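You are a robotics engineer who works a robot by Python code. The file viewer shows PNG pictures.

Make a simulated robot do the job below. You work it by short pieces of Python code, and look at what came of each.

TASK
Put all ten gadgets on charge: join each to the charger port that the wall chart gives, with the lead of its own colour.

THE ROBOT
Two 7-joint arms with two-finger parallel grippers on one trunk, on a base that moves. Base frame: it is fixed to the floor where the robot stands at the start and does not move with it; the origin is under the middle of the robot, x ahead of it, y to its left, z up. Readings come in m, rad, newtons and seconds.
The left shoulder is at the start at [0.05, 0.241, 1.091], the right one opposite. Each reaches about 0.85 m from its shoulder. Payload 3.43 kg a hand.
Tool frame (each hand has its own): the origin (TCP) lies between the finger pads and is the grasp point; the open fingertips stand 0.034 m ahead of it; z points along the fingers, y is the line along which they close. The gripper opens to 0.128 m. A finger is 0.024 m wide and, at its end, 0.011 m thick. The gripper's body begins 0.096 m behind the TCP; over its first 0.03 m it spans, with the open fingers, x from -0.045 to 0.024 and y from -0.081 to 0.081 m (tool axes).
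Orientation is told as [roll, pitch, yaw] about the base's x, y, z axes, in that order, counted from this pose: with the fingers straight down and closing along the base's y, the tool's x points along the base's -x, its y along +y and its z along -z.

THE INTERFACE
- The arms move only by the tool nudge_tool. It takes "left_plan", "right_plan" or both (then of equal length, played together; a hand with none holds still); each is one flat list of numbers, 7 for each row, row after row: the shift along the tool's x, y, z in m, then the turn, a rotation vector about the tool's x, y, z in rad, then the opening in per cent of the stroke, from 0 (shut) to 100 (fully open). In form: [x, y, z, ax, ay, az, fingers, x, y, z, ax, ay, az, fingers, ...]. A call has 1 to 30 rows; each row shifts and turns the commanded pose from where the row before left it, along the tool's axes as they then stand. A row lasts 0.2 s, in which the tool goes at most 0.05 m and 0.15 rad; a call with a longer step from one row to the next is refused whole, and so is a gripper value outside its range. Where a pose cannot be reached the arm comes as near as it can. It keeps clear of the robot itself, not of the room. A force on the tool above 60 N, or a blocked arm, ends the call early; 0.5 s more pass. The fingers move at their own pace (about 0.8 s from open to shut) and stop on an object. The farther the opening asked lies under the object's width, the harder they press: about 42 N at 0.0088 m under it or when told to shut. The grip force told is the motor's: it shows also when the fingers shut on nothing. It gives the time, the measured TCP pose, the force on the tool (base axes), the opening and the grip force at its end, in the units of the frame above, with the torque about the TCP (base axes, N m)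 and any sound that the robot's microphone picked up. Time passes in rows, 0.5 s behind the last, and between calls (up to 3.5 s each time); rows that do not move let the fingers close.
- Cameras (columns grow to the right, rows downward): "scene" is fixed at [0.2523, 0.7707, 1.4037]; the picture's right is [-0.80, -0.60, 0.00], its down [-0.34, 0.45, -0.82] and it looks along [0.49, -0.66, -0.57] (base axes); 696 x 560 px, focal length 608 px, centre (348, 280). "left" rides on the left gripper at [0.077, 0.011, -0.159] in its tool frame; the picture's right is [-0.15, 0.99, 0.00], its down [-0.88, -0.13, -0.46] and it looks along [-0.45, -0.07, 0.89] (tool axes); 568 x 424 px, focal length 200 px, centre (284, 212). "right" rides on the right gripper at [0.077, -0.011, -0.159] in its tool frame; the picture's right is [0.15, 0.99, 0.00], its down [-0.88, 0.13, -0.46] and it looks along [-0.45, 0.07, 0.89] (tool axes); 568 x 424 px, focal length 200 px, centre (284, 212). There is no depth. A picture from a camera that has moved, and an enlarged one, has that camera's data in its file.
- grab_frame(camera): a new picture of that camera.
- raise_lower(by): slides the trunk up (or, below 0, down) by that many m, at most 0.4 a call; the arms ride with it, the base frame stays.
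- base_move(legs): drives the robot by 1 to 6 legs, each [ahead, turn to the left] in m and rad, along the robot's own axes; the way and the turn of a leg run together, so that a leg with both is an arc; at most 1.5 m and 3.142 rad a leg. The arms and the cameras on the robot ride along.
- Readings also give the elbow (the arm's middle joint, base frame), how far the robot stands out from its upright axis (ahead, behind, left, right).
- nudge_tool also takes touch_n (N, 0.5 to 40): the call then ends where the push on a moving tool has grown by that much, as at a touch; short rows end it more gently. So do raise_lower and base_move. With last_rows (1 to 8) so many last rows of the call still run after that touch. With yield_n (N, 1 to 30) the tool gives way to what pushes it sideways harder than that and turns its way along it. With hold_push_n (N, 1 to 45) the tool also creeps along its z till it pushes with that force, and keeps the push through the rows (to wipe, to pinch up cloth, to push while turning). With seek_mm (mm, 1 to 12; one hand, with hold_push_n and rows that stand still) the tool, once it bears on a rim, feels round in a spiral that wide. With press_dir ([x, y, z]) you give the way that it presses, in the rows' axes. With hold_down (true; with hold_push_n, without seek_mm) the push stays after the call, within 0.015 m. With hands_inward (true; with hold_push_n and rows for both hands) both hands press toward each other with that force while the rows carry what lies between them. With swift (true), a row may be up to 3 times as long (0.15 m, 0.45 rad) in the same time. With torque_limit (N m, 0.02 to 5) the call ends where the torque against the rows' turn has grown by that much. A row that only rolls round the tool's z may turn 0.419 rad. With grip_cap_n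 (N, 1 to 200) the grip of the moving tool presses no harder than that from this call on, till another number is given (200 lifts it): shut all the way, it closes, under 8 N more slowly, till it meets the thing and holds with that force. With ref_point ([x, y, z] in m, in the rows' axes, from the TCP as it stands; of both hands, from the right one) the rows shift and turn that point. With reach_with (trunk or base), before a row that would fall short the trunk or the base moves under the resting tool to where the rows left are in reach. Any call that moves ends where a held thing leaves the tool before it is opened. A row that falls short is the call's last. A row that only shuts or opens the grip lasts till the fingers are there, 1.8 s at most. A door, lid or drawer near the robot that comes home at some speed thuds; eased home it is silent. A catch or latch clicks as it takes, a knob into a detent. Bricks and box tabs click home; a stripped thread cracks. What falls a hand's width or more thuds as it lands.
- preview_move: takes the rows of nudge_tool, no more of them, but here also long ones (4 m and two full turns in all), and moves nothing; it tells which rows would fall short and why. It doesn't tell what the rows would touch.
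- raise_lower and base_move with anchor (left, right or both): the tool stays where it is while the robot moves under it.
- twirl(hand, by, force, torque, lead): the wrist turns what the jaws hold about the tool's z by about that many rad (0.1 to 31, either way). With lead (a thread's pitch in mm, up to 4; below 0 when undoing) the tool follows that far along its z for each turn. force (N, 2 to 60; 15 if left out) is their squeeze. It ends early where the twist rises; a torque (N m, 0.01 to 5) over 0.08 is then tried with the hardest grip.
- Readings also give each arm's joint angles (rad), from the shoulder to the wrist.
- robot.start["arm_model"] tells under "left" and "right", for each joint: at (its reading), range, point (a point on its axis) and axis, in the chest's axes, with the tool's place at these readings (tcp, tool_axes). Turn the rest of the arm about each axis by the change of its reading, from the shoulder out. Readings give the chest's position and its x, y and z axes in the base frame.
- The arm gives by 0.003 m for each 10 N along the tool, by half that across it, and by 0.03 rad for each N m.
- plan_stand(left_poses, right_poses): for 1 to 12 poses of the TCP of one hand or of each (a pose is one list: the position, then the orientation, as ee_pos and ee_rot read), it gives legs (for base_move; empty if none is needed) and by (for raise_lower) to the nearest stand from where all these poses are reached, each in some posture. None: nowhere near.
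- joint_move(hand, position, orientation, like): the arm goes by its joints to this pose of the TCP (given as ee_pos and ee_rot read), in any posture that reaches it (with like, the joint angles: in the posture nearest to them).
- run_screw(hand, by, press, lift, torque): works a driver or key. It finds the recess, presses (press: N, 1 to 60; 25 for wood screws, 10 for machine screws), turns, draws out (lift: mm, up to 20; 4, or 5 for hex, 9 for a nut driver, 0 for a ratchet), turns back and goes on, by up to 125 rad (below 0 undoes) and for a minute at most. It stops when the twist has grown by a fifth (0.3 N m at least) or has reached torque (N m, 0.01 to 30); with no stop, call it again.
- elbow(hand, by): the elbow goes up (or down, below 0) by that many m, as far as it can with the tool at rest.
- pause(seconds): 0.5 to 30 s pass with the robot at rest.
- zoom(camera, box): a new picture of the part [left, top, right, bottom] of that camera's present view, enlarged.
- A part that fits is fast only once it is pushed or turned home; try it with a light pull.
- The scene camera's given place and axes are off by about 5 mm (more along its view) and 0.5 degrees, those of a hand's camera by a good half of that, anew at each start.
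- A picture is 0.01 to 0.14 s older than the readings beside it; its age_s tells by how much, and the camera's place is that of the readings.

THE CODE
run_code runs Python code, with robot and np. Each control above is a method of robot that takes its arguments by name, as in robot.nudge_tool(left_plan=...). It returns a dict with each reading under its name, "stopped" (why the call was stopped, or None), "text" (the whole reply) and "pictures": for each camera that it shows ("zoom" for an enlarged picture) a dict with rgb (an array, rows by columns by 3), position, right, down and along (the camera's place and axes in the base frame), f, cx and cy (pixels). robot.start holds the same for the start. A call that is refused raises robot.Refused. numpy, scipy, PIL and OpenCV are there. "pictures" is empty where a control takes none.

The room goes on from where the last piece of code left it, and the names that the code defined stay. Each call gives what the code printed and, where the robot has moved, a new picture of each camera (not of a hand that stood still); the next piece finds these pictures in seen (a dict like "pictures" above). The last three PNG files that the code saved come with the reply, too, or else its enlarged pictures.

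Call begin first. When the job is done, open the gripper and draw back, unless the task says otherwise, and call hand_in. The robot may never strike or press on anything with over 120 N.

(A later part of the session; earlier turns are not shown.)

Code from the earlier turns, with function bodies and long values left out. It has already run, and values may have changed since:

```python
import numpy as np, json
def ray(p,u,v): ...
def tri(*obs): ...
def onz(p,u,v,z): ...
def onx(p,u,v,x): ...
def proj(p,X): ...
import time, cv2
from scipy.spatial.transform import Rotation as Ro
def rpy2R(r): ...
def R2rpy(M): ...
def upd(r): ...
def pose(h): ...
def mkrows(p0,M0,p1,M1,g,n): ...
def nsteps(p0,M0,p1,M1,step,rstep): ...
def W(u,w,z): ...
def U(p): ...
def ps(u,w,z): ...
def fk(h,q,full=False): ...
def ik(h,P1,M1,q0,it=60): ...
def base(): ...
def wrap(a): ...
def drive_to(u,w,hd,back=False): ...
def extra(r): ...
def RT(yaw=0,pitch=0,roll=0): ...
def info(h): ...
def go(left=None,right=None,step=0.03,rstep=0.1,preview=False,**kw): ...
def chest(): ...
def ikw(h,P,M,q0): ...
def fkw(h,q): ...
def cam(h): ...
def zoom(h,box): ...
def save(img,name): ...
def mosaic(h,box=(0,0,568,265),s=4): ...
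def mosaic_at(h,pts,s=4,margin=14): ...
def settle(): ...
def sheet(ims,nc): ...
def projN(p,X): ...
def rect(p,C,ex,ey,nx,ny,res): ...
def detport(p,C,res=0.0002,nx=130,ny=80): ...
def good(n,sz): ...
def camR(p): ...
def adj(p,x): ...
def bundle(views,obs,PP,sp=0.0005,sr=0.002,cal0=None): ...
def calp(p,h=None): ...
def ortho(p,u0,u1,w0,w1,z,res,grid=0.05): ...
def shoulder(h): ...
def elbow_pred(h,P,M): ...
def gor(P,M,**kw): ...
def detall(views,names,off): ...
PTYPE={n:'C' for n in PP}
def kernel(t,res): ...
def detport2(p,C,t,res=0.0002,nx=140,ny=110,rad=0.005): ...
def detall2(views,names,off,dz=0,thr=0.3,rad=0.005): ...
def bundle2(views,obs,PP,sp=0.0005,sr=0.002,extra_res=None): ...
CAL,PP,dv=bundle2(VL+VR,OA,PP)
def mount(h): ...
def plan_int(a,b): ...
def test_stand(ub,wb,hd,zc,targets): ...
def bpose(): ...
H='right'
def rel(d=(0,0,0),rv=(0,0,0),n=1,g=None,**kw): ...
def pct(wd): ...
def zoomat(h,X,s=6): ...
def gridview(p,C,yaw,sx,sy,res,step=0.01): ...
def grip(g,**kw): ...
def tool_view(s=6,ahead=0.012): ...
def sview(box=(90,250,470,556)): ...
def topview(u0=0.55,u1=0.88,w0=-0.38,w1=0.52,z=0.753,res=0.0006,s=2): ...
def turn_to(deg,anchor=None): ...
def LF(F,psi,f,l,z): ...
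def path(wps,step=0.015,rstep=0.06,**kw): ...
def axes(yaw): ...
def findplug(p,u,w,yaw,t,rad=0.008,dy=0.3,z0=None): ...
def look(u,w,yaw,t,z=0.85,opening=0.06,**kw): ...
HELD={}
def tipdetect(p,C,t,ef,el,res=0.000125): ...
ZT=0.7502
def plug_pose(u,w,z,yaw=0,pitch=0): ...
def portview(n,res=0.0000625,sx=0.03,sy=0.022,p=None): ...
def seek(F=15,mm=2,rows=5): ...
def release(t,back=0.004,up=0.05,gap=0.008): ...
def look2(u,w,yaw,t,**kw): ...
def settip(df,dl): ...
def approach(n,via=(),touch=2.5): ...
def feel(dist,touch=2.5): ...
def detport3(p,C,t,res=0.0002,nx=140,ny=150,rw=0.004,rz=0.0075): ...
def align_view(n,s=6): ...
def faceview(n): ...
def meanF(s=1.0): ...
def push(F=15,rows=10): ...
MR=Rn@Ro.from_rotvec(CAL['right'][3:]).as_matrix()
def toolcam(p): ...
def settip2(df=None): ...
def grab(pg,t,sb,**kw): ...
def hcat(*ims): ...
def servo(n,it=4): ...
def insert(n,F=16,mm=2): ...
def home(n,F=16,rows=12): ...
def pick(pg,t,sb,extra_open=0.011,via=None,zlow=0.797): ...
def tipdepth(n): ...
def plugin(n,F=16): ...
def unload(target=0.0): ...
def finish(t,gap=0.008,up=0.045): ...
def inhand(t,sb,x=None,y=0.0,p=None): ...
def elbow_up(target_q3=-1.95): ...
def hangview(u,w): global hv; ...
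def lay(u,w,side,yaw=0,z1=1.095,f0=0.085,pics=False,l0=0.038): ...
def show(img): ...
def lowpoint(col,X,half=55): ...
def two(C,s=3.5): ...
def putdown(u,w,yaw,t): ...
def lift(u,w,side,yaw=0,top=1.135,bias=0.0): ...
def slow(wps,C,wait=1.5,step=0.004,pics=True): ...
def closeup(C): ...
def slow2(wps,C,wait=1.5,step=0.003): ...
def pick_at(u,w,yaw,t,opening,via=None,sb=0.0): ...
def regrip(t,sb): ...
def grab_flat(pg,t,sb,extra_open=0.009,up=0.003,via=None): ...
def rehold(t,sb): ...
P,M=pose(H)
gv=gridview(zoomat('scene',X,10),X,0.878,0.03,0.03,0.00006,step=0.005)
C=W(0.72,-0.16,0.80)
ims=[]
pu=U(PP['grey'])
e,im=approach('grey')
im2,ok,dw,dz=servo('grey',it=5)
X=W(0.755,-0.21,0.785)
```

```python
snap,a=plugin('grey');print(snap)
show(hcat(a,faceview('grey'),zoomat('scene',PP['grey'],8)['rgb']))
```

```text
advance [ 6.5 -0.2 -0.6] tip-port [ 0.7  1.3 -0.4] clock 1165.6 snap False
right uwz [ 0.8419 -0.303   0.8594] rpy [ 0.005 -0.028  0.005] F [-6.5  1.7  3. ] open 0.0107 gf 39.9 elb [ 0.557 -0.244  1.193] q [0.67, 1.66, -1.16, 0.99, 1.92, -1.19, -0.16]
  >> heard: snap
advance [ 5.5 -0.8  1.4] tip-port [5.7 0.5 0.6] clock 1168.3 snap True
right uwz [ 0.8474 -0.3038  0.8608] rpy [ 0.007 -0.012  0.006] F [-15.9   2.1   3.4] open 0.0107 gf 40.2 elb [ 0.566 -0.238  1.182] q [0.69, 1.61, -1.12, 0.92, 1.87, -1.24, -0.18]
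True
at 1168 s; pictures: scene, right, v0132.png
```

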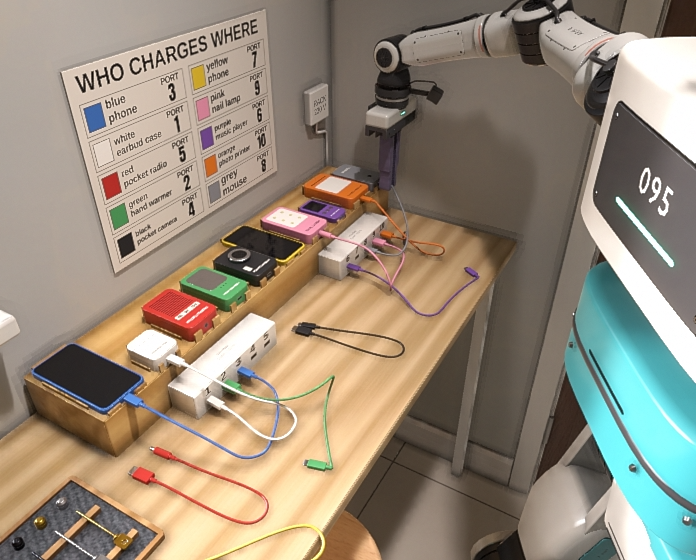

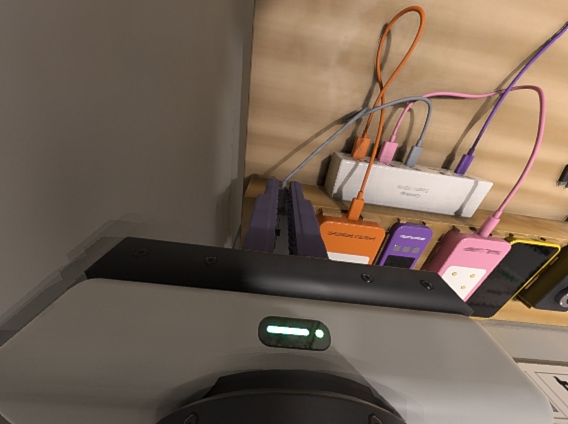

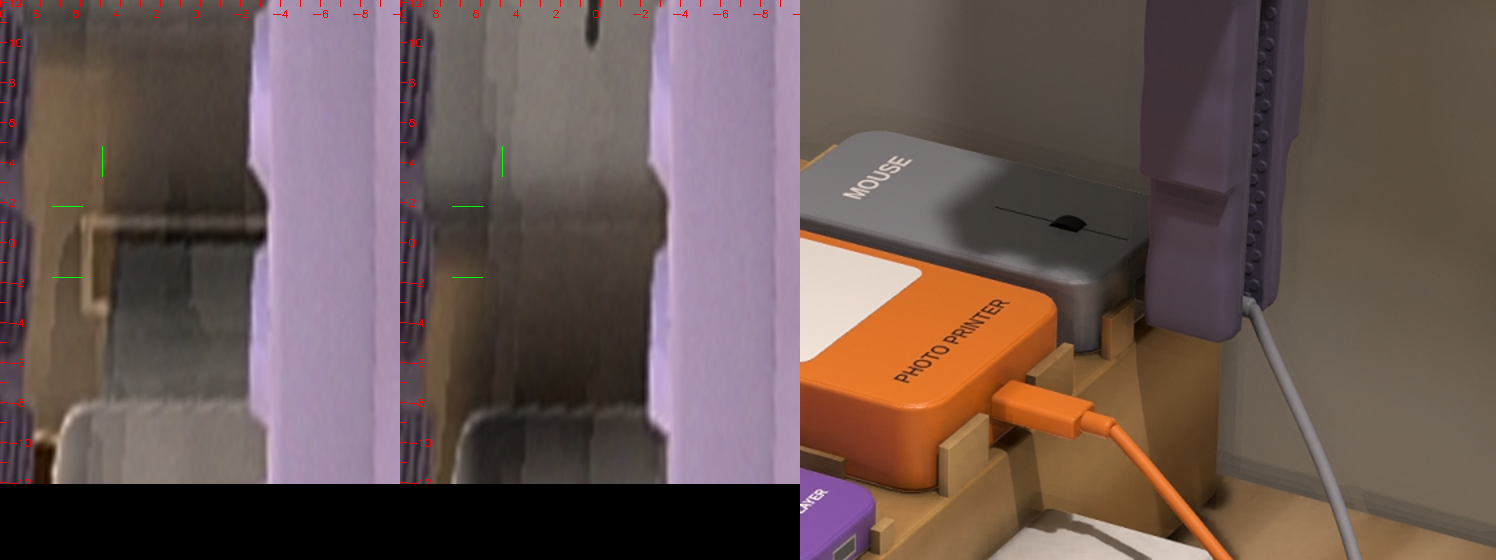

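```python
finish('C',gap=0.007,up=0.06)
path([(W(0.76,-0.26,0.94),RT(0)),(W(0.64,-0.21,0.92),RT(-0.3))],step=0.025)
a=zoomat('scene',W(0.82,-0.26,0.81),5)['rgb']
pg,im=look2(0.614,-0.199,-0.5,'C',rad=0.012,z=0.86,opening=0.03);info(H);show(hcat(im,a))
```

```text
pull test [ 2.4 -0.6 -0. ] moved mm [-0.6 -0.9  0.3]
rest [ 0.4 -0.1  0.5]
plug [ 0.6126 -0.1985 -0.485 ]
right uwz [ 0.6123 -0.1955  0.8606] rpy [ 0.003  0.003 -0.499] F [-0.3 -0.5 -0.6] open 0.0296 gf 0.1 elb [ 0.432 -0.251  1.33 ] q [0.64, 2.27, -1.55, 2.17, 1.72, -0.67, 0.89]
at 1182 s; pictures: scene, right, v0133.png
```

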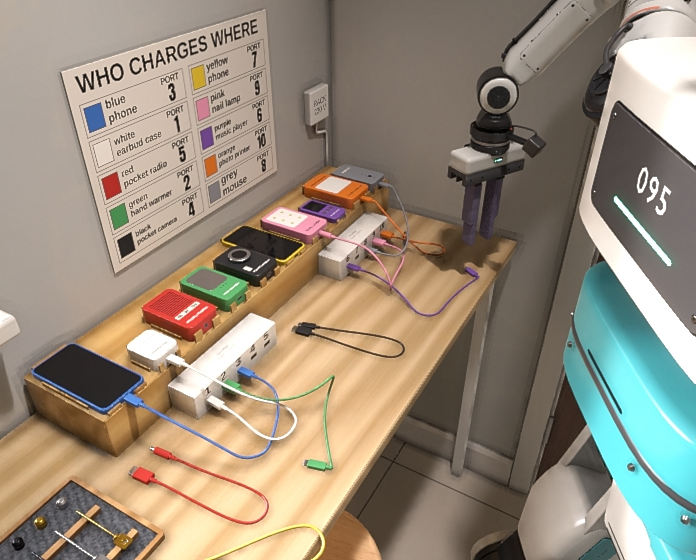

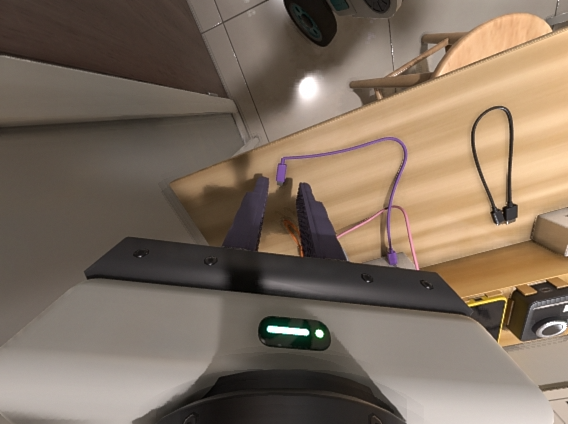

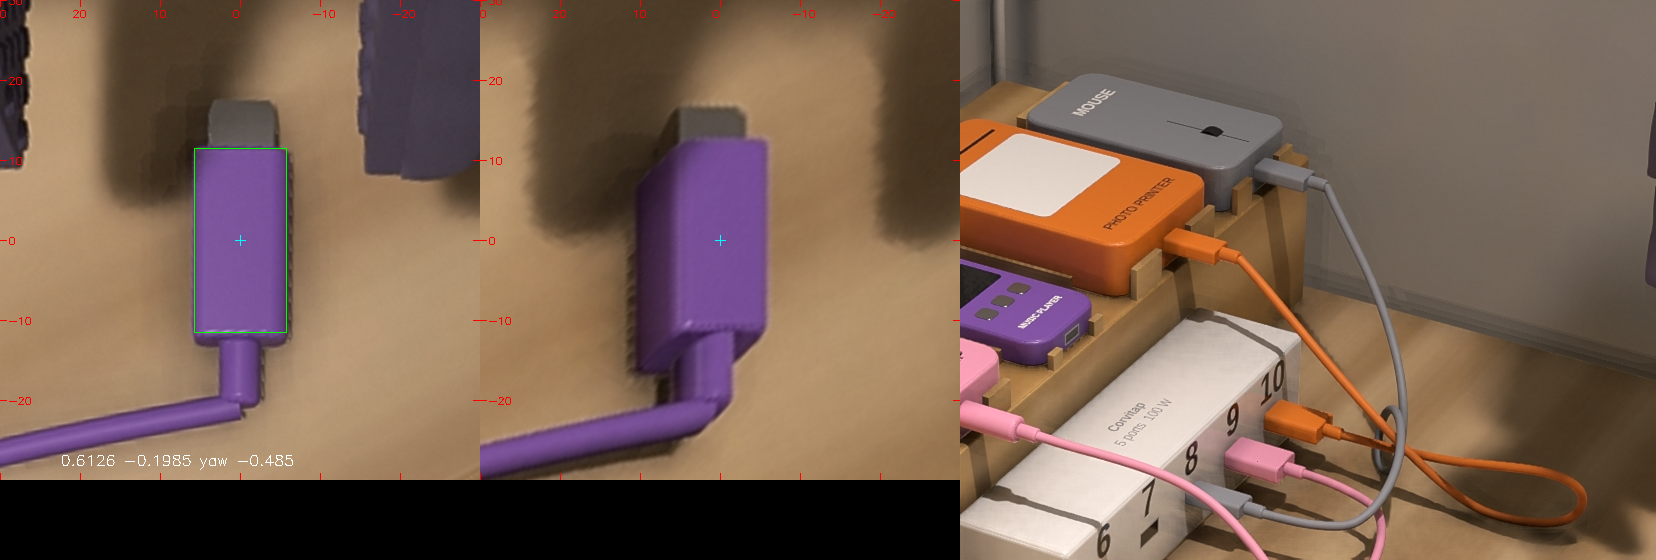

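```python
g=grab(pg,'C',0.0067,extra_open=0.007)
if g is not None:
    show(g)
    C=W(0.72,-0.12,0.80);ims=[]
    for (u,w,z,yw) in [(0.62,-0.19,0.86,-0.4),(0.72,-0.165,0.89,-0.1),(0.81,-0.148,0.875,0)]:
        path([(W(u,w,z),RT(yw))],step=0.006,rstep=0.04);upd(robot.pause(seconds=0.5));info(H)
        ims.append(zoomat('scene',C,3)['rgb'])
    show(hcat(*ims))
```

```text
touch z 0.7843 True
right uwz [ 0.6066 -0.1971  0.7845] rpy [-0.001  0.004 -0.485] F [-0.6 -0.1  0.2] open 0.0107 gf 42.2 elb [ 0.481 -0.259  1.284] q [0.61, 2.06, -1.7, 2.08, 1.48, -0.5, 1.08]
tip_t [-0.0239  0.      0.031 ]
right uwz [ 0.6191 -0.1895  0.8606] rpy [ 0.001 -0.005 -0.4  ] F [0.  0.  0.1] open 0.0107 gf 42.1 elb [ 0.439 -0.254  1.328] q [0.64, 2.25, -1.52, 2.18, 1.7, -0.68, 0.84]
right uwz [ 0.7202 -0.1631  0.8895] rpy [ 0.001  0.002 -0.093] F [ 0.1 -0.8  0.2] open 0.0107 gf 41.8 elb [ 0.484 -0.26   1.285] q [0.65, 2.04, -1.21, 1.93, 1.79, -0.99, 0.55]
right uwz [ 0.8103 -0.1507  0.8748] rpy [ 0.002 -0.006 -0.01 ] F [ 0.1  0.2 -0.6] open 0.0107 gf 42.4 elb [ 0.546 -0.249  1.219] q [0.63, 1.74, -1.01, 1.59, 1.71, -1.19, 0.43]
at 1202 s; pictures: scene, right, v0134.png, v0135.png
```

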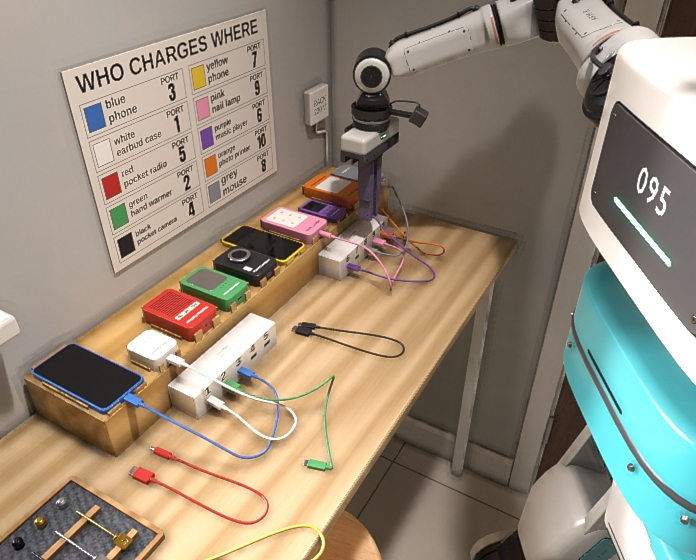

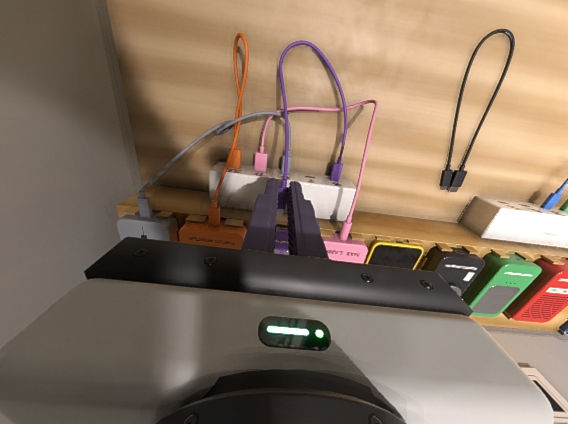

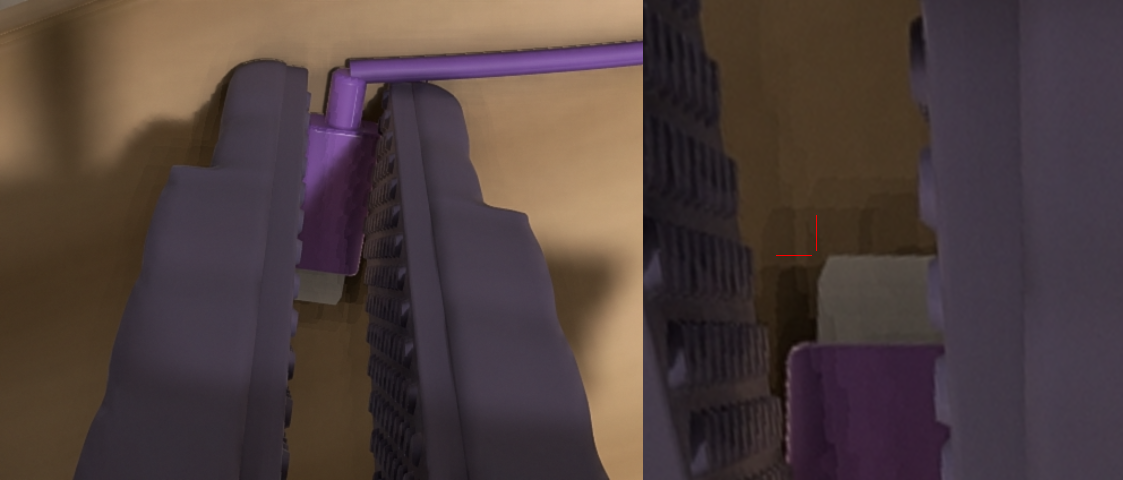

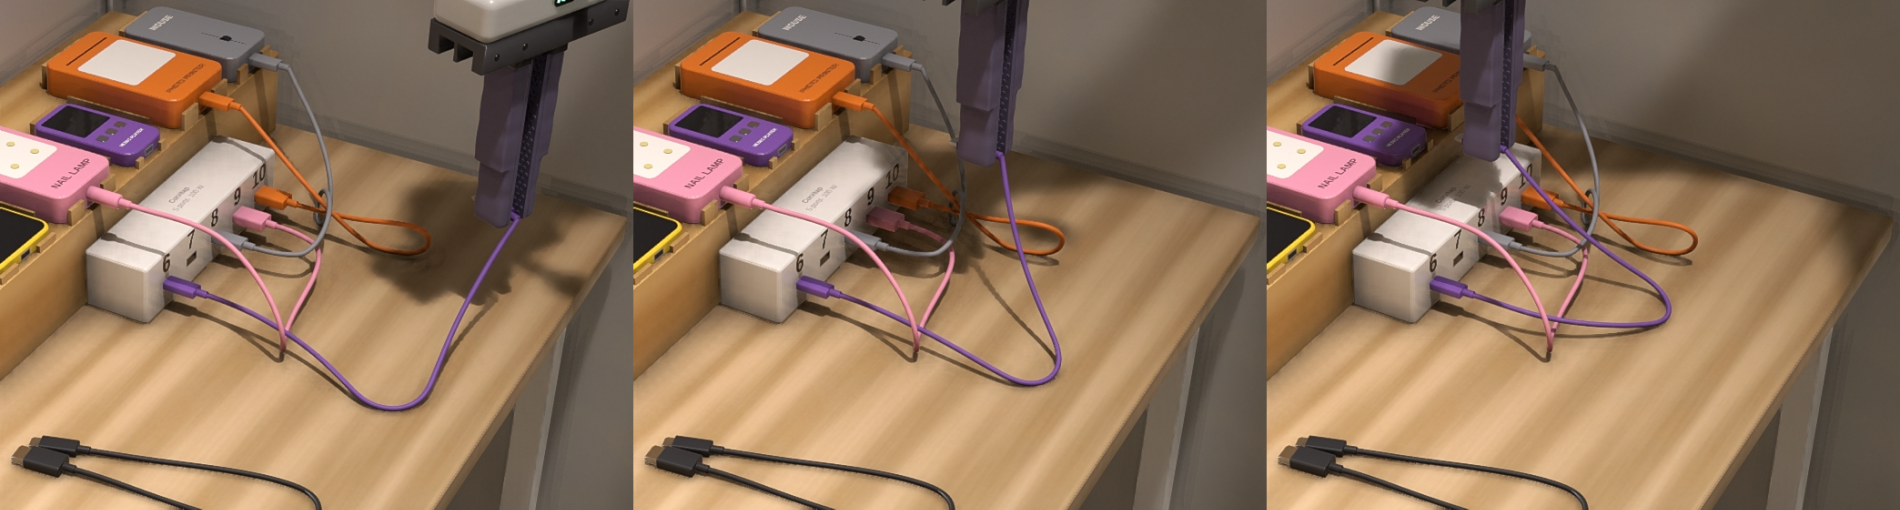

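```python
def do_insert(n,via=()):
    e,im=approach(n,via)
    im2,ok,dw,dz=servo(n,it=6);print('servo',ok,dw,dz)
    if not(ok and abs(dw)<0.0007 and abs(dz)<0.0007):
        show(hcat(im,im2));return False
    snap,a=plugin(n);print('snap',snap)
    show(hcat(im2,a,faceview(n),zoomat('scene',PP[n],8)['rgb']));return snap
snap=do_insert('purple')
```

```text
right uwz [ 0.8358 -0.1461  0.855 ] rpy [-0.007  0.006 -0.002] F [ 0.2 -0.9  0.5] open 0.0107 gf 42.0 elb [ 0.569 -0.237  1.186] q [0.63, 1.61, -0.97, 1.46, 1.64, -1.25, 0.41]
purple score 0.33 port-map [-0.4  1.5 -0.1] port-tip [7.5 0.4 0.4] by ee [ 7.3 -1.2  0.7] ypr [-0.005  0.    -0.005]
purple score 0.33 port-map [-0.4  1.5 -0.1] port-tip [7.5 0.4 0.4] by ee [ 7.3 -1.2  0.7] ypr [-0.005  0.    -0.005]
purple score 0.30 port-map [-0.7  1.6 -0.3] port-tip [ 6.3 -0.1 -1.7] by ee [ 6.3 -0.7 -2.1] ypr [-0.005 -0.001 -0.006]
purple score 0.28 port-map [-0.5  0.2 -0.3] port-tip [ 5.2 -0.8  0.1] by ee [ 5.1 -1.7  0.5] ypr [-0.004  0.001 -0.008]
purple score 0.31 port-map [0.3 1.1 0.2] port-tip [ 7.4  0.1 -1. ] by ee [ 7.  -0.5 -0.8] ypr [-0.004 -0.001 -0.006]
servo True 0.00010505368807930211 -0.00012143367290851152
advance [ 7.2 -0.2  1. ] tip-port [-0.1  0.3  1.5] clock 1209.6 snap False
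right uwz [ 0.8432 -0.1469  0.8574] rpy [-0.007  0.014 -0.003] F [-6.2  0.9  3.5] open 0.0107 gf 41.5 elb [ 0.574 -0.233  1.176] q [0.65, 1.57, -0.94, 1.4, 1.62, -1.3, 0.39]
  >> heard: snap
advance [6.2 0.5 0. ] tip-port [5.8 0.8 1.3] clock 1212.2 snap True
right uwz [ 0.8494 -0.1465  0.8574] rpy [-0.008  0.026 -0.001] F [-15.4   1.4   4.2] open 0.0107 gf 42.4 elb [ 0.581 -0.228  1.166] q [0.67, 1.53, -0.92, 1.35, 1.6, -1.34, 0.36]
snap True
at 1212 s; pictures: scene, right, v0136.png
```

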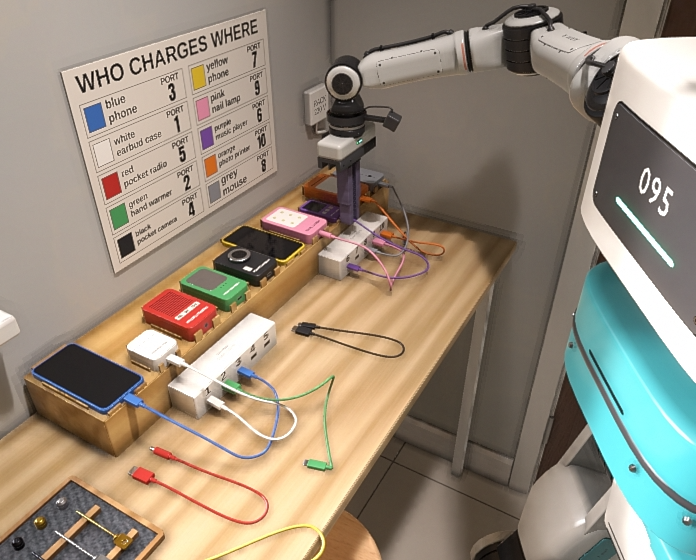

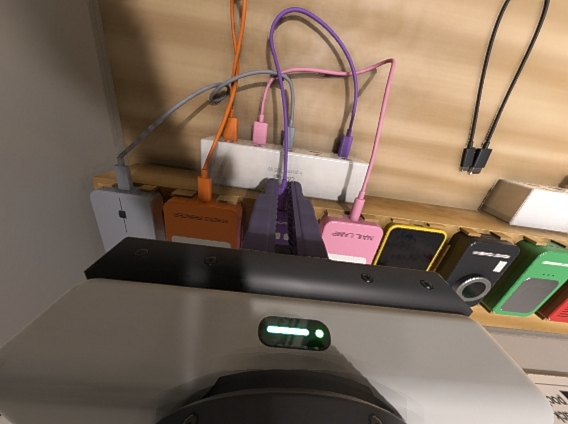

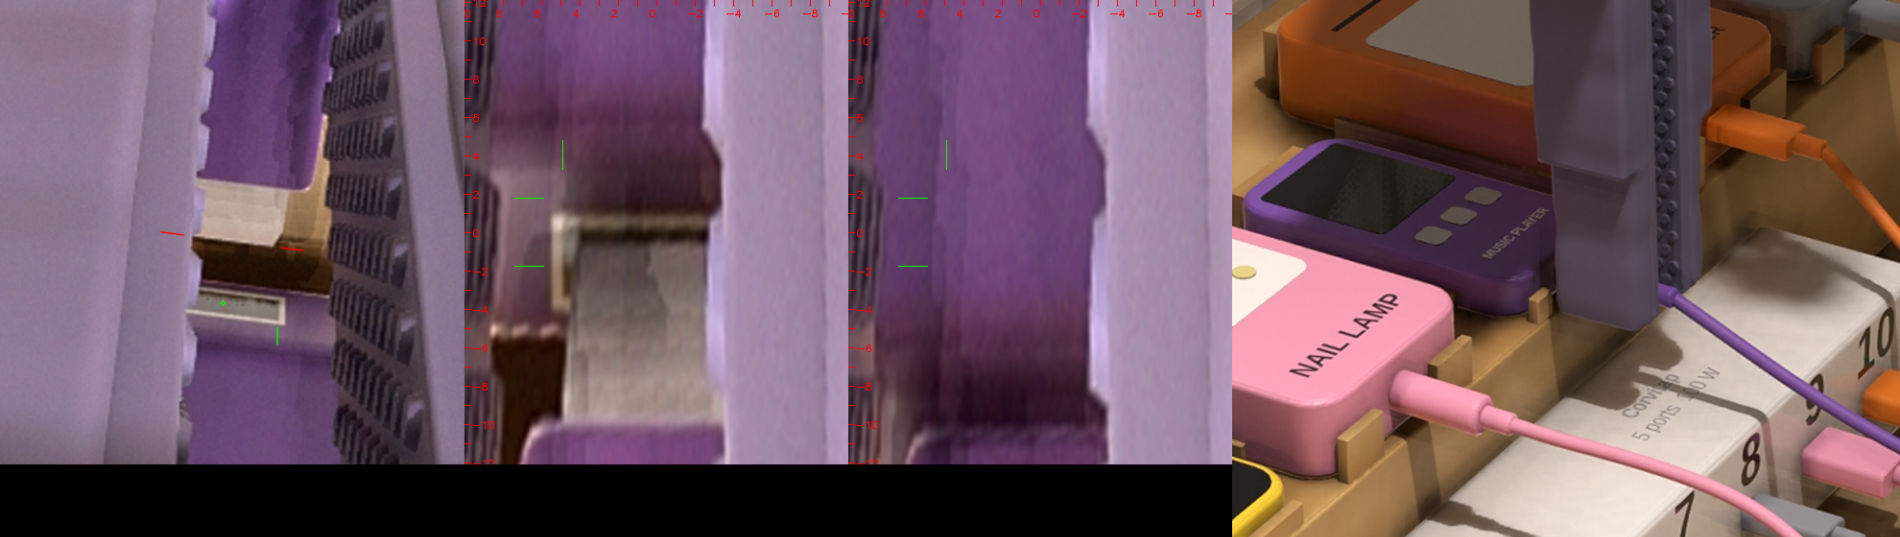

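```python
finish('C',gap=0.007,up=0.07)
path([(W(0.76,-0.05,0.97),RT(0,-0.1)),(W(0.74,0.12,0.98),RT(0,-0.1))],step=0.03);settle();info(H)
show(ortho(calp(mosaic(H,(0,0,568,212),4),H),0.55,0.88,-0.2,0.45,ZT+0.003,0.00038))
p=robot.grab_frame(camera='scene')['pictures']['scene'];show(cv2.resize(p['rgb'],None,fx=2,fy=2,interpolation=cv2.INTER_CUBIC))
print(bpose())
```

```text
pull test [ 1.7  1.  -0. ] moved mm [-1.1  0.1  0. ]
rest [0.9 0.6 0.3]
right uwz [0.7387 0.1237 0.9777] rpy [-0.    -0.098 -0.   ] F [-0.2  0.3 -0.2] open 0.0188 gf 0.1 elb [ 0.64  -0.153  1.118] q [0.96, 1.16, -0.76, 2.09, 1.39, -1.88, 1.35]
[ 0.2225  0.198  32.0038]
at 1225 s; pictures: scene, right, v0137.png, v0138.png
```

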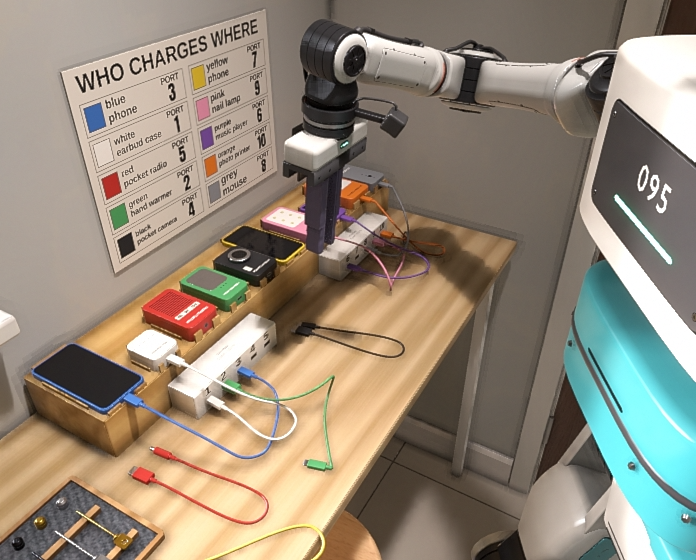

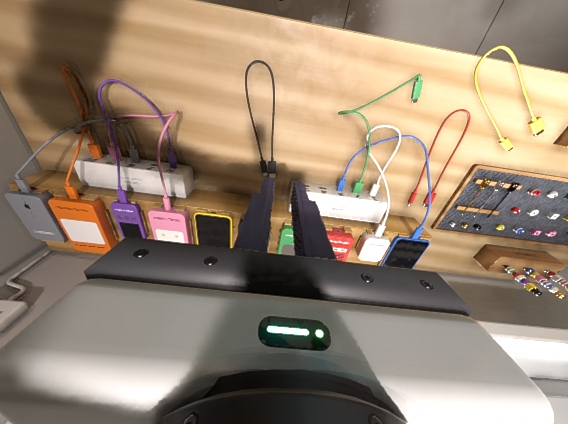

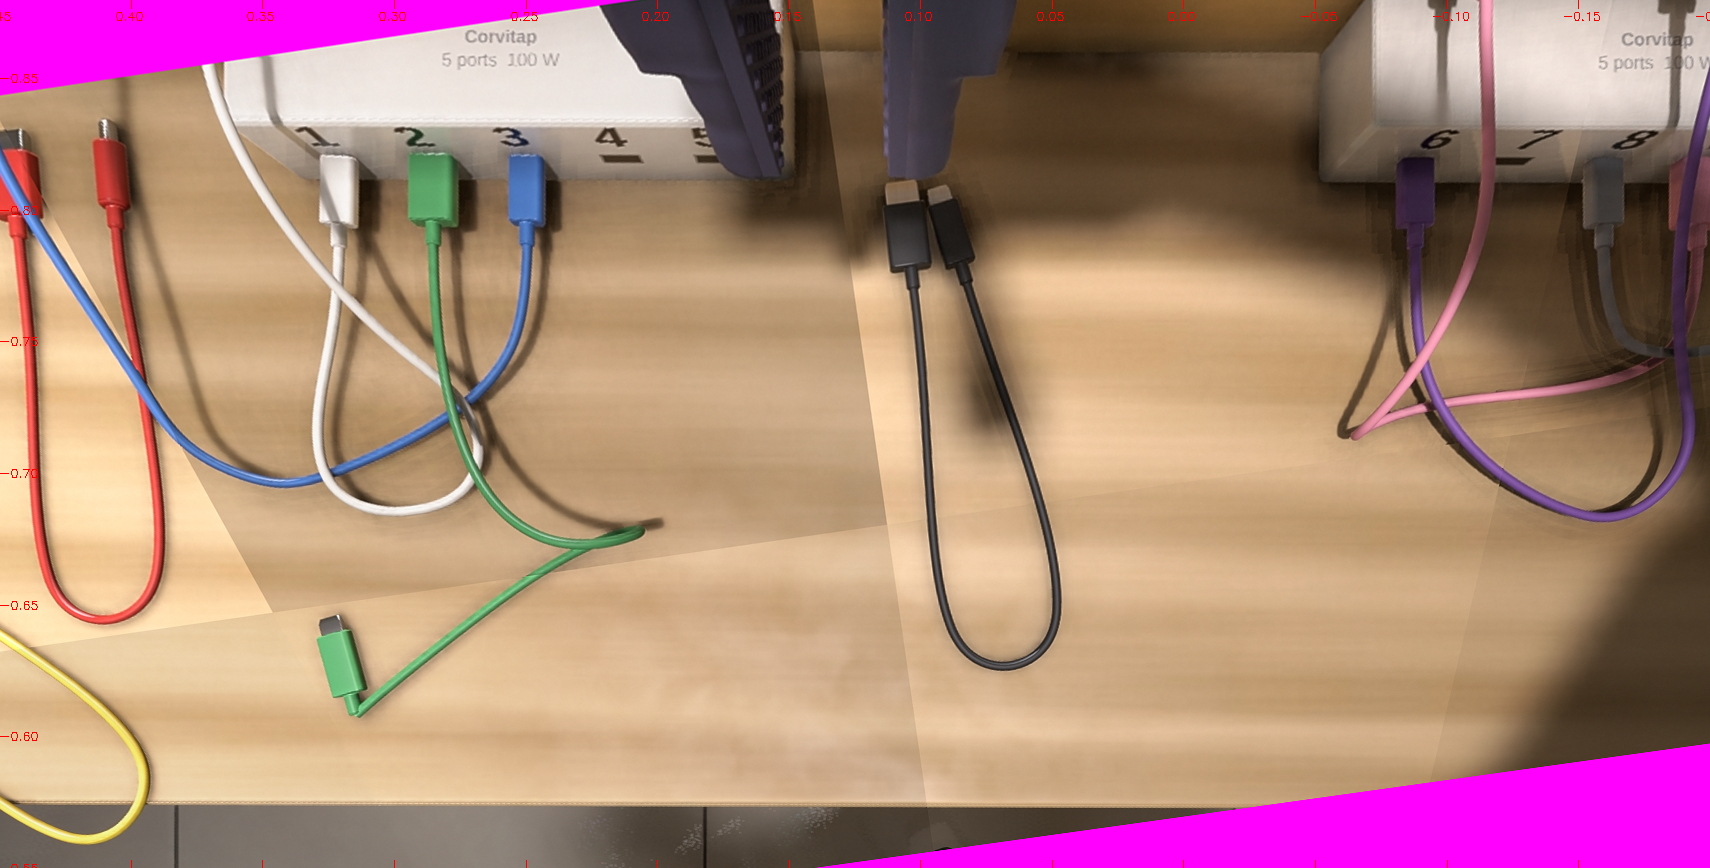

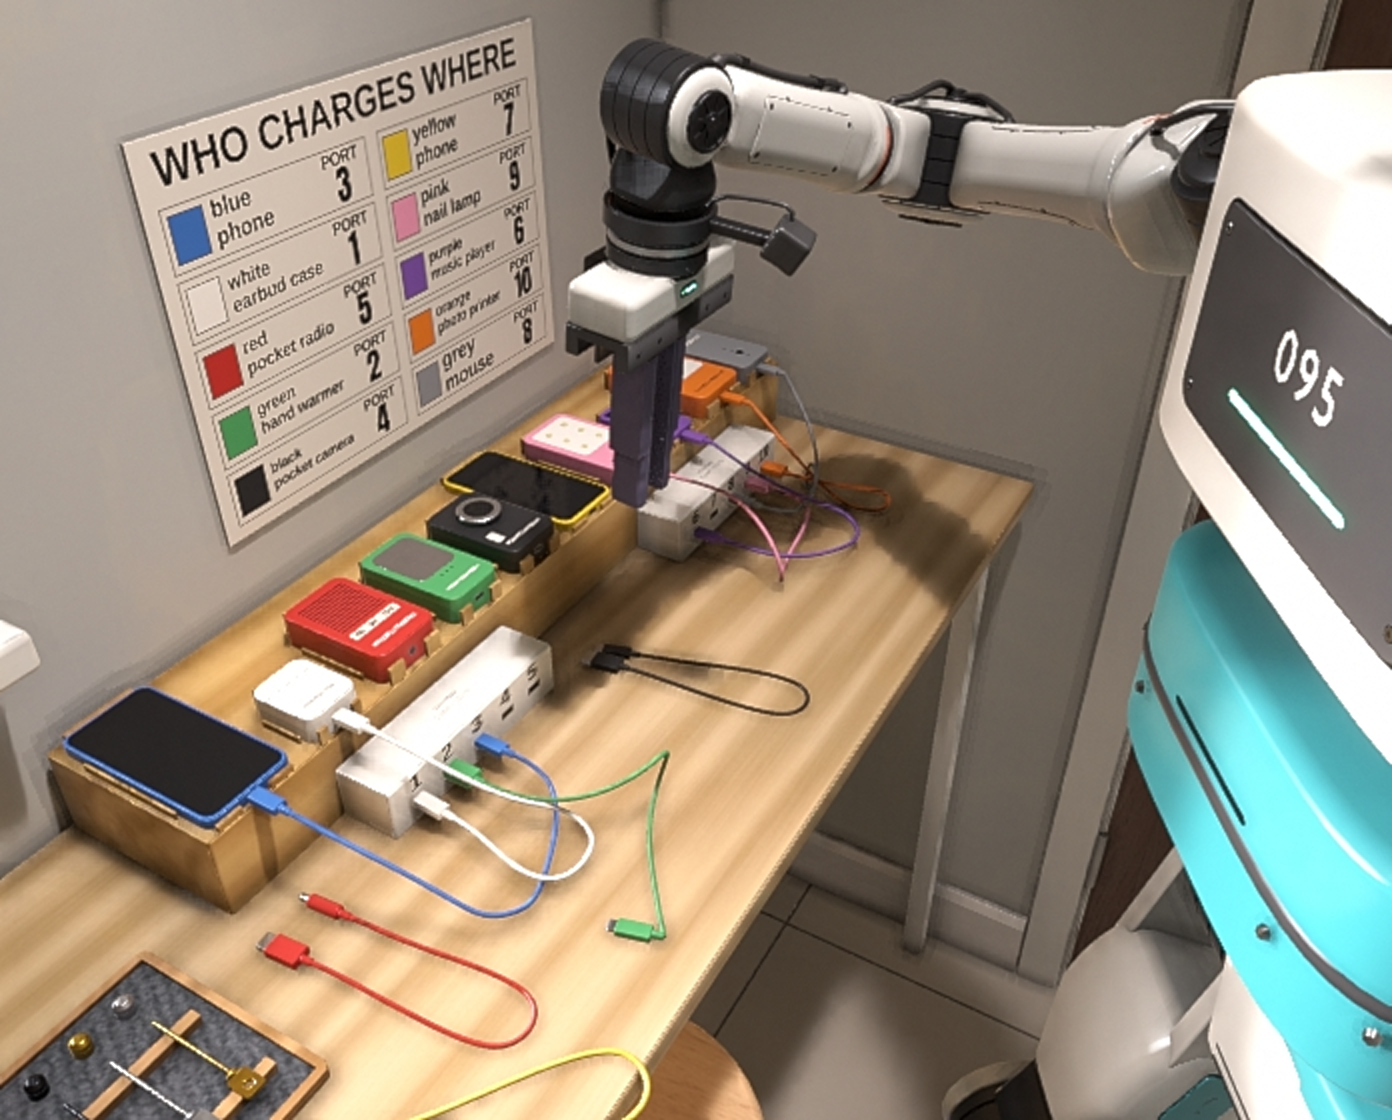

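```python
path([(W(0.70,0.14,0.98),RT(0.3,0))],step=0.03)
turn_to(42,'right');info(H)
path([(W(0.68,0.35,0.95),RT(0.7,0))],step=0.03,rstep=0.1);info(H)
pg,im=look2(0.648,0.548,1.05,'A',rad=0.012,z=0.87,opening=0.035);info(H);show(im)
```

```text
base [ 0.2238  0.2004 42.0306]
right uwz [0.7006 0.1387 0.9802] rpy [-0.007  0.005  0.302] F [-0.4 -0.1  0.5] open 0.0188 gf 0.1 elb [ 0.654 -0.155  1.176] q [1.03, 1.52, -0.88, 2.26, 1.65, -1.71, 1.18]
right uwz [0.6795 0.3494 0.9504] rpy [ 0.    -0.001  0.7  ] F [0.3 0.8 1.3] open 0.0188 gf 0.1 elb [0.727 0.061 1.114] q [1.28, 0.75, -1.18, 1.88, 1.42, -1.81, 1.1]
plug [0.6483 0.5484 0.96  ]
right uwz [0.6458 0.5441 0.8713] rpy [-0.002 -0.002  1.056] F [ 0.1 -0.6  0.4] open 0.0344 gf 0.0 elb [0.654 0.244 1.102] q [1.3, 0.1, -1.33, 1.07, 1.23, -1.62, 0.6]
at 1233 s; pictures: scene, right, left, v0139.png
```

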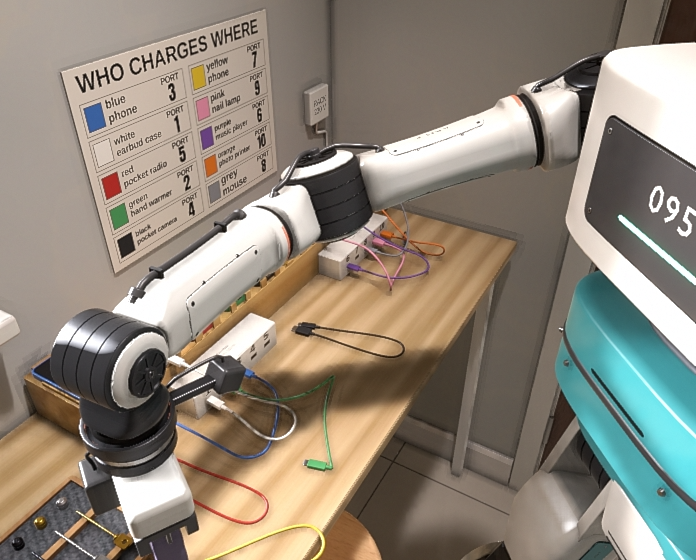

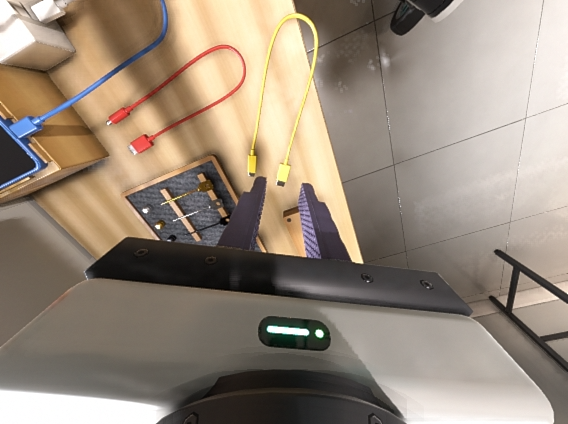

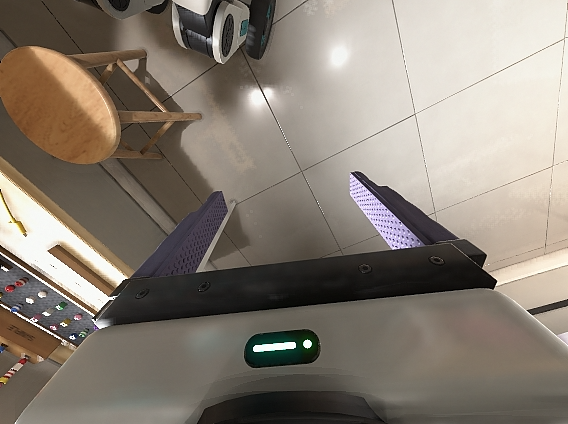

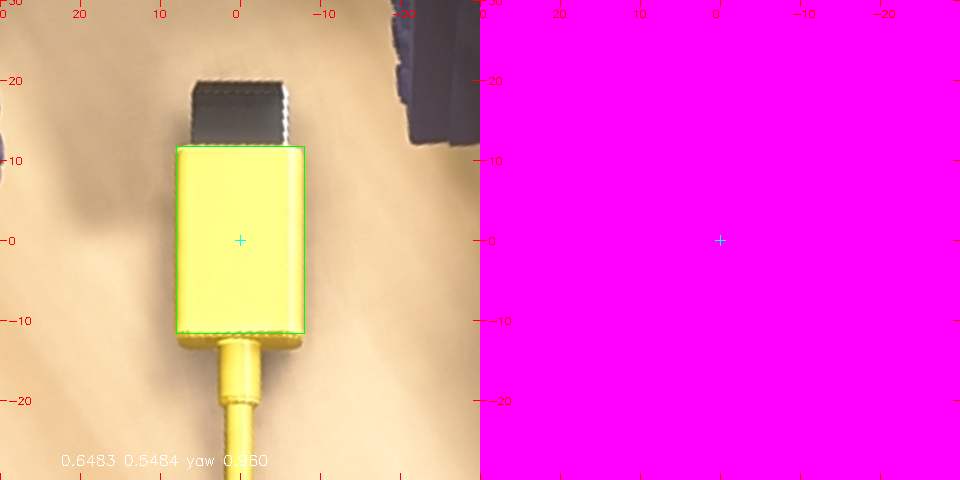

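```python
g=grab(pg,'A',0.004,extra_open=0.010)
if g is not None:
    show(g);ims=[]
    for (u,w,z,pt) in [(0.64,0.535,0.86,0),(0.628,0.515,0.96,0),(0.625,0.50,1.03,-0.15)]:
        path([(W(u,w,z),RT(0.96,pt))],step=0.007,rstep=0.03);upd(robot.pause(seconds=0.5));info(H)
        ims.append(robot.grab_frame(camera='right')['pictures']['right']['rgb'])
    show(hcat(*ims))
```

```text
touch z 0.785 True
right uwz [0.6461 0.5448 0.7857] rpy [0.002 0.001 0.963] F [-0.1  0.  -0.2] open 0.0148 gf 42.4 elb [0.629 0.248 1.062] q [1.17, 0.05, -1.38, 0.91, 1.16, -1.45, 0.62]
tip_t [-0.0228  0.      0.0303]
right uwz [0.6394 0.5346 0.8594] rpy [0.002 0.001 0.963] F [0.2 0.1 0. ] open 0.0148 gf 41.9 elb [0.654 0.237 1.092] q [1.25, 0.13, -1.32, 1.13, 1.2, -1.62, 0.72]
right uwz [0.6282 0.5163 0.96  ] rpy [-0.005 -0.006  0.958] F [ 0.4 -0.6  0.5] open 0.0148 gf 41.8 elb [0.673 0.224 1.129] q [1.39, 0.19, -1.24, 1.32, 1.31, -1.81, 0.84]
right uwz [0.6234 0.4999 1.029 ] rpy [-0.001 -0.145  0.958] F [-1.4  0.1  0. ] open 0.0148 gf 41.9 elb [0.7   0.198 1.181] q [1.55, 0.31, -1.28, 1.55, 1.42, -1.78, 0.98]
at 1252 s; pictures: scene, right, v0140.png, v0141.png
```

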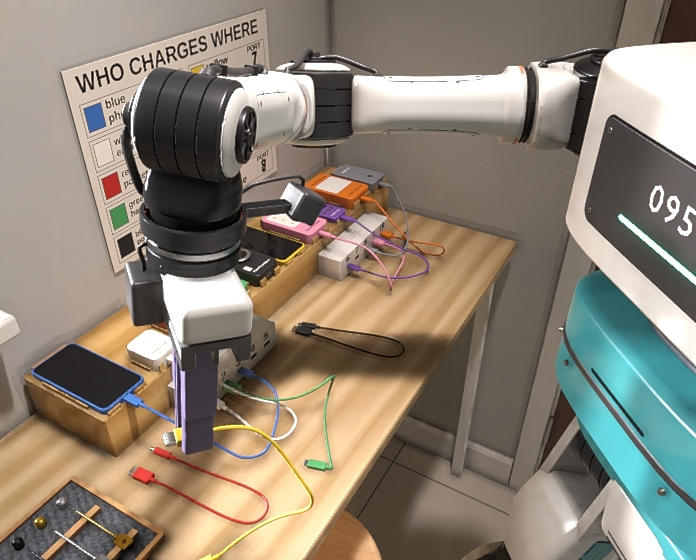

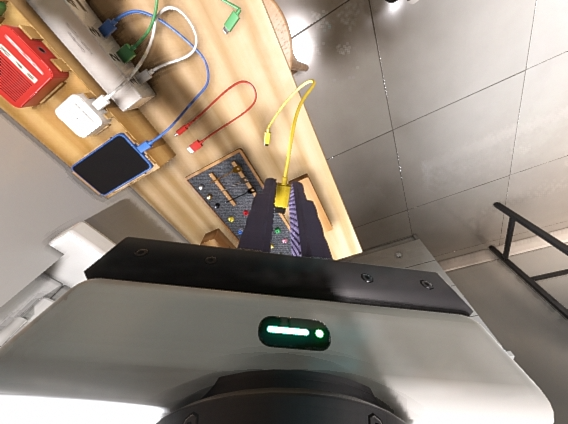

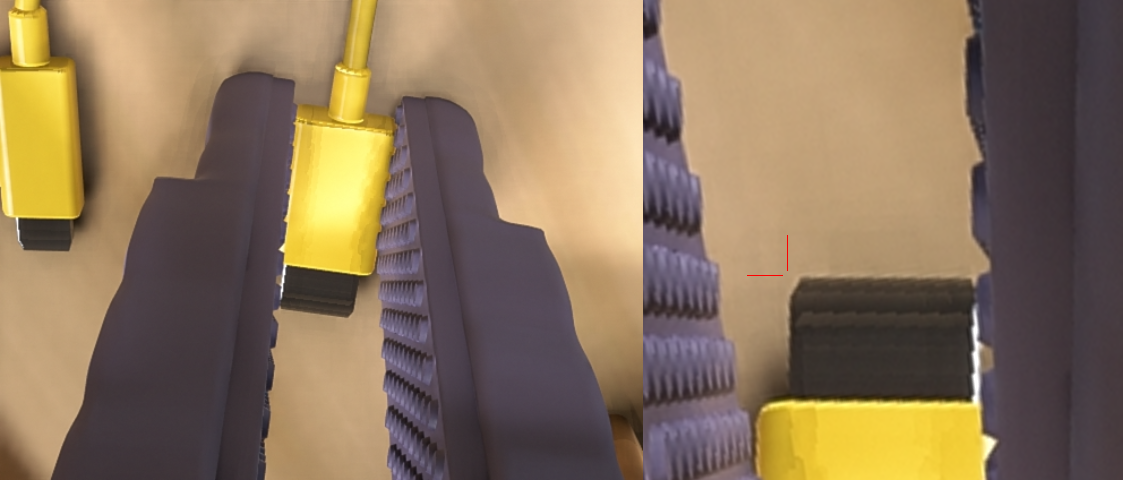

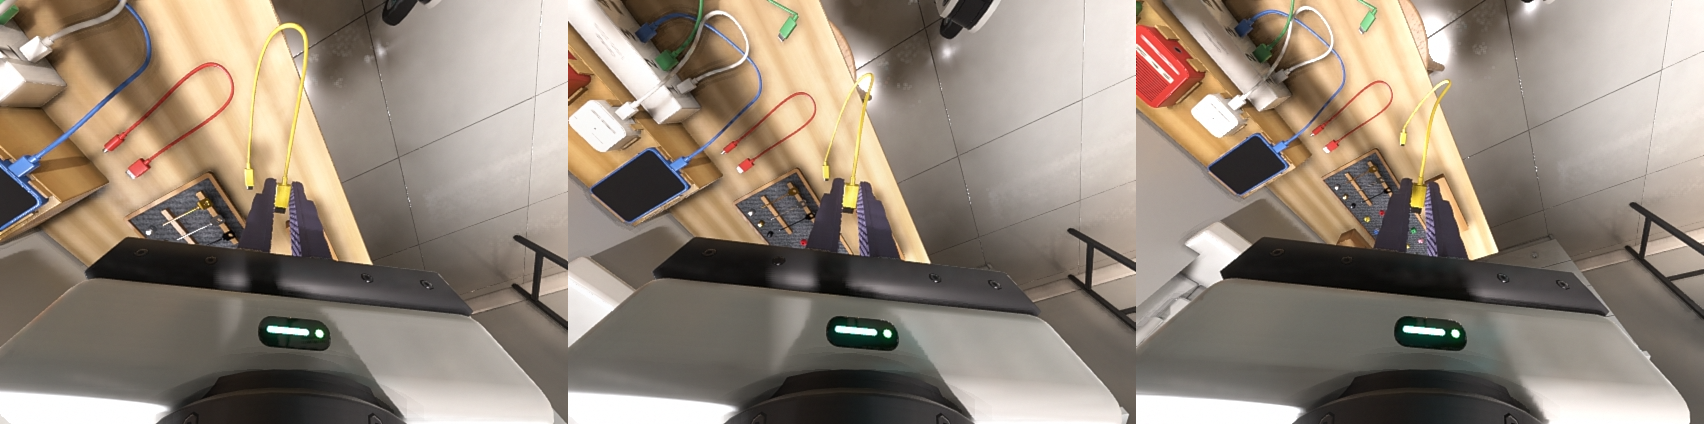

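```python
elbow_up();info(H)
path([(W(0.635,0.49,1.08),RT(0.9,-0.3)),(W(0.64,0.48,1.16),RT(0.85,-0.3))],step=0.006,rstep=0.03);upd(robot.pause(seconds=3));info(H)
show(hangview(0.61,0.43))
```

```text
right uwz [0.6233 0.4997 1.0287] rpy [-0.001 -0.145  0.958] F [-0.7 -0.4  0.4] open 0.0148 gf 42.2 elb [0.679 0.182 1.294] q [1.97, 0.31, -1.84, 1.55, 1.84, -1.36, 0.96]
right uwz [0.64   0.4795 1.1603] rpy [ 0.002 -0.301  0.855] F [0.  0.1 0.3] open 0.0148 gf 42.3 elb [0.669 0.14  1.35 ] q [2.18, 0.4, -1.73, 1.57, 1.87, -1.5, 1.02]
at 1262 s; pictures: scene, right, v0142.png
```

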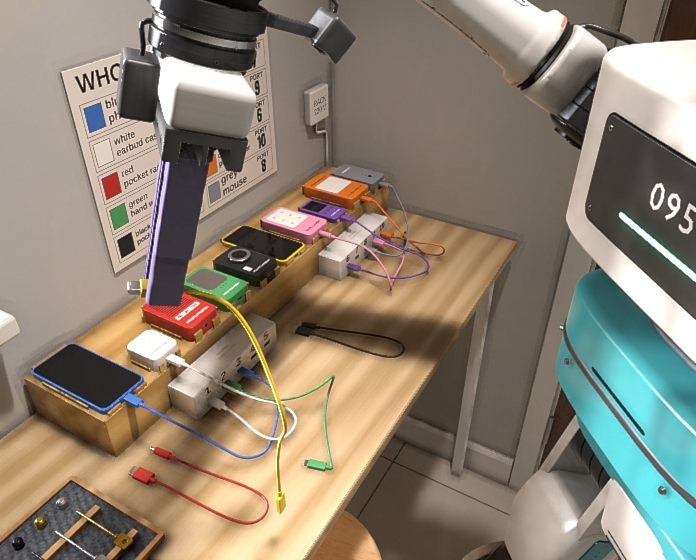

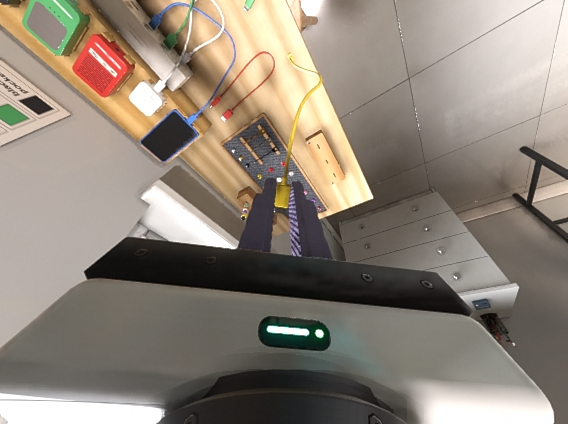

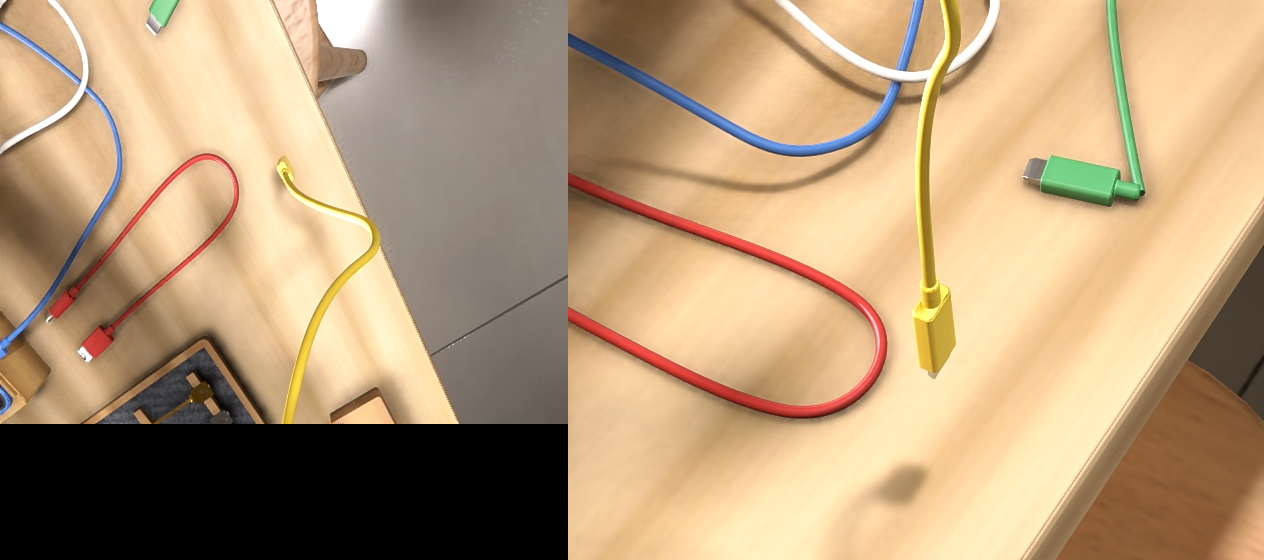

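```python
path([(W(0.665,0.36,1.165),RT(0.6,-0.3)),(W(0.685,0.22,1.165),RT(0.3,-0.3))],step=0.008,rstep=0.03);info(H)
turn_to(32,'right');info(H)
path([(W(0.70,0.08,1.16),RT(0.1,-0.3))],step=0.008,rstep=0.03);info(H)
show(hangview(0.64,0.07))
```

```text
right uwz [0.6838 0.2214 1.1668] rpy [ 0.001 -0.3    0.296] F [ 0.6 -0.2  0.1] open 0.0148 gf 41.5 elb [ 0.674 -0.083  1.302] q [2.48, 1.11, -1.8, 2.16, 1.93, -1.81, 1.46]
base [ 0.2217  0.1975 32.233 ]
right uwz [0.6846 0.2226 1.167 ] rpy [ 0.007 -0.299  0.296] F [ 0.1  0.1 -0.2] open 0.0148 gf 42.0 elb [ 0.64  -0.094  1.332] q [2.39, 0.89, -1.79, 2.03, 1.92, -1.67, 1.36]
right uwz [0.7012 0.0792 1.1592] rpy [ 0.    -0.304  0.099] F [ 0.3 -0.7  0.1] open 0.0148 gf 41.7 elb [ 0.605 -0.196  1.254] q [2.47, 1.32, -1.76, 2.19, 1.85, -1.92, 1.32]
at 1277 s; pictures: scene, right, left, v0143.png
```

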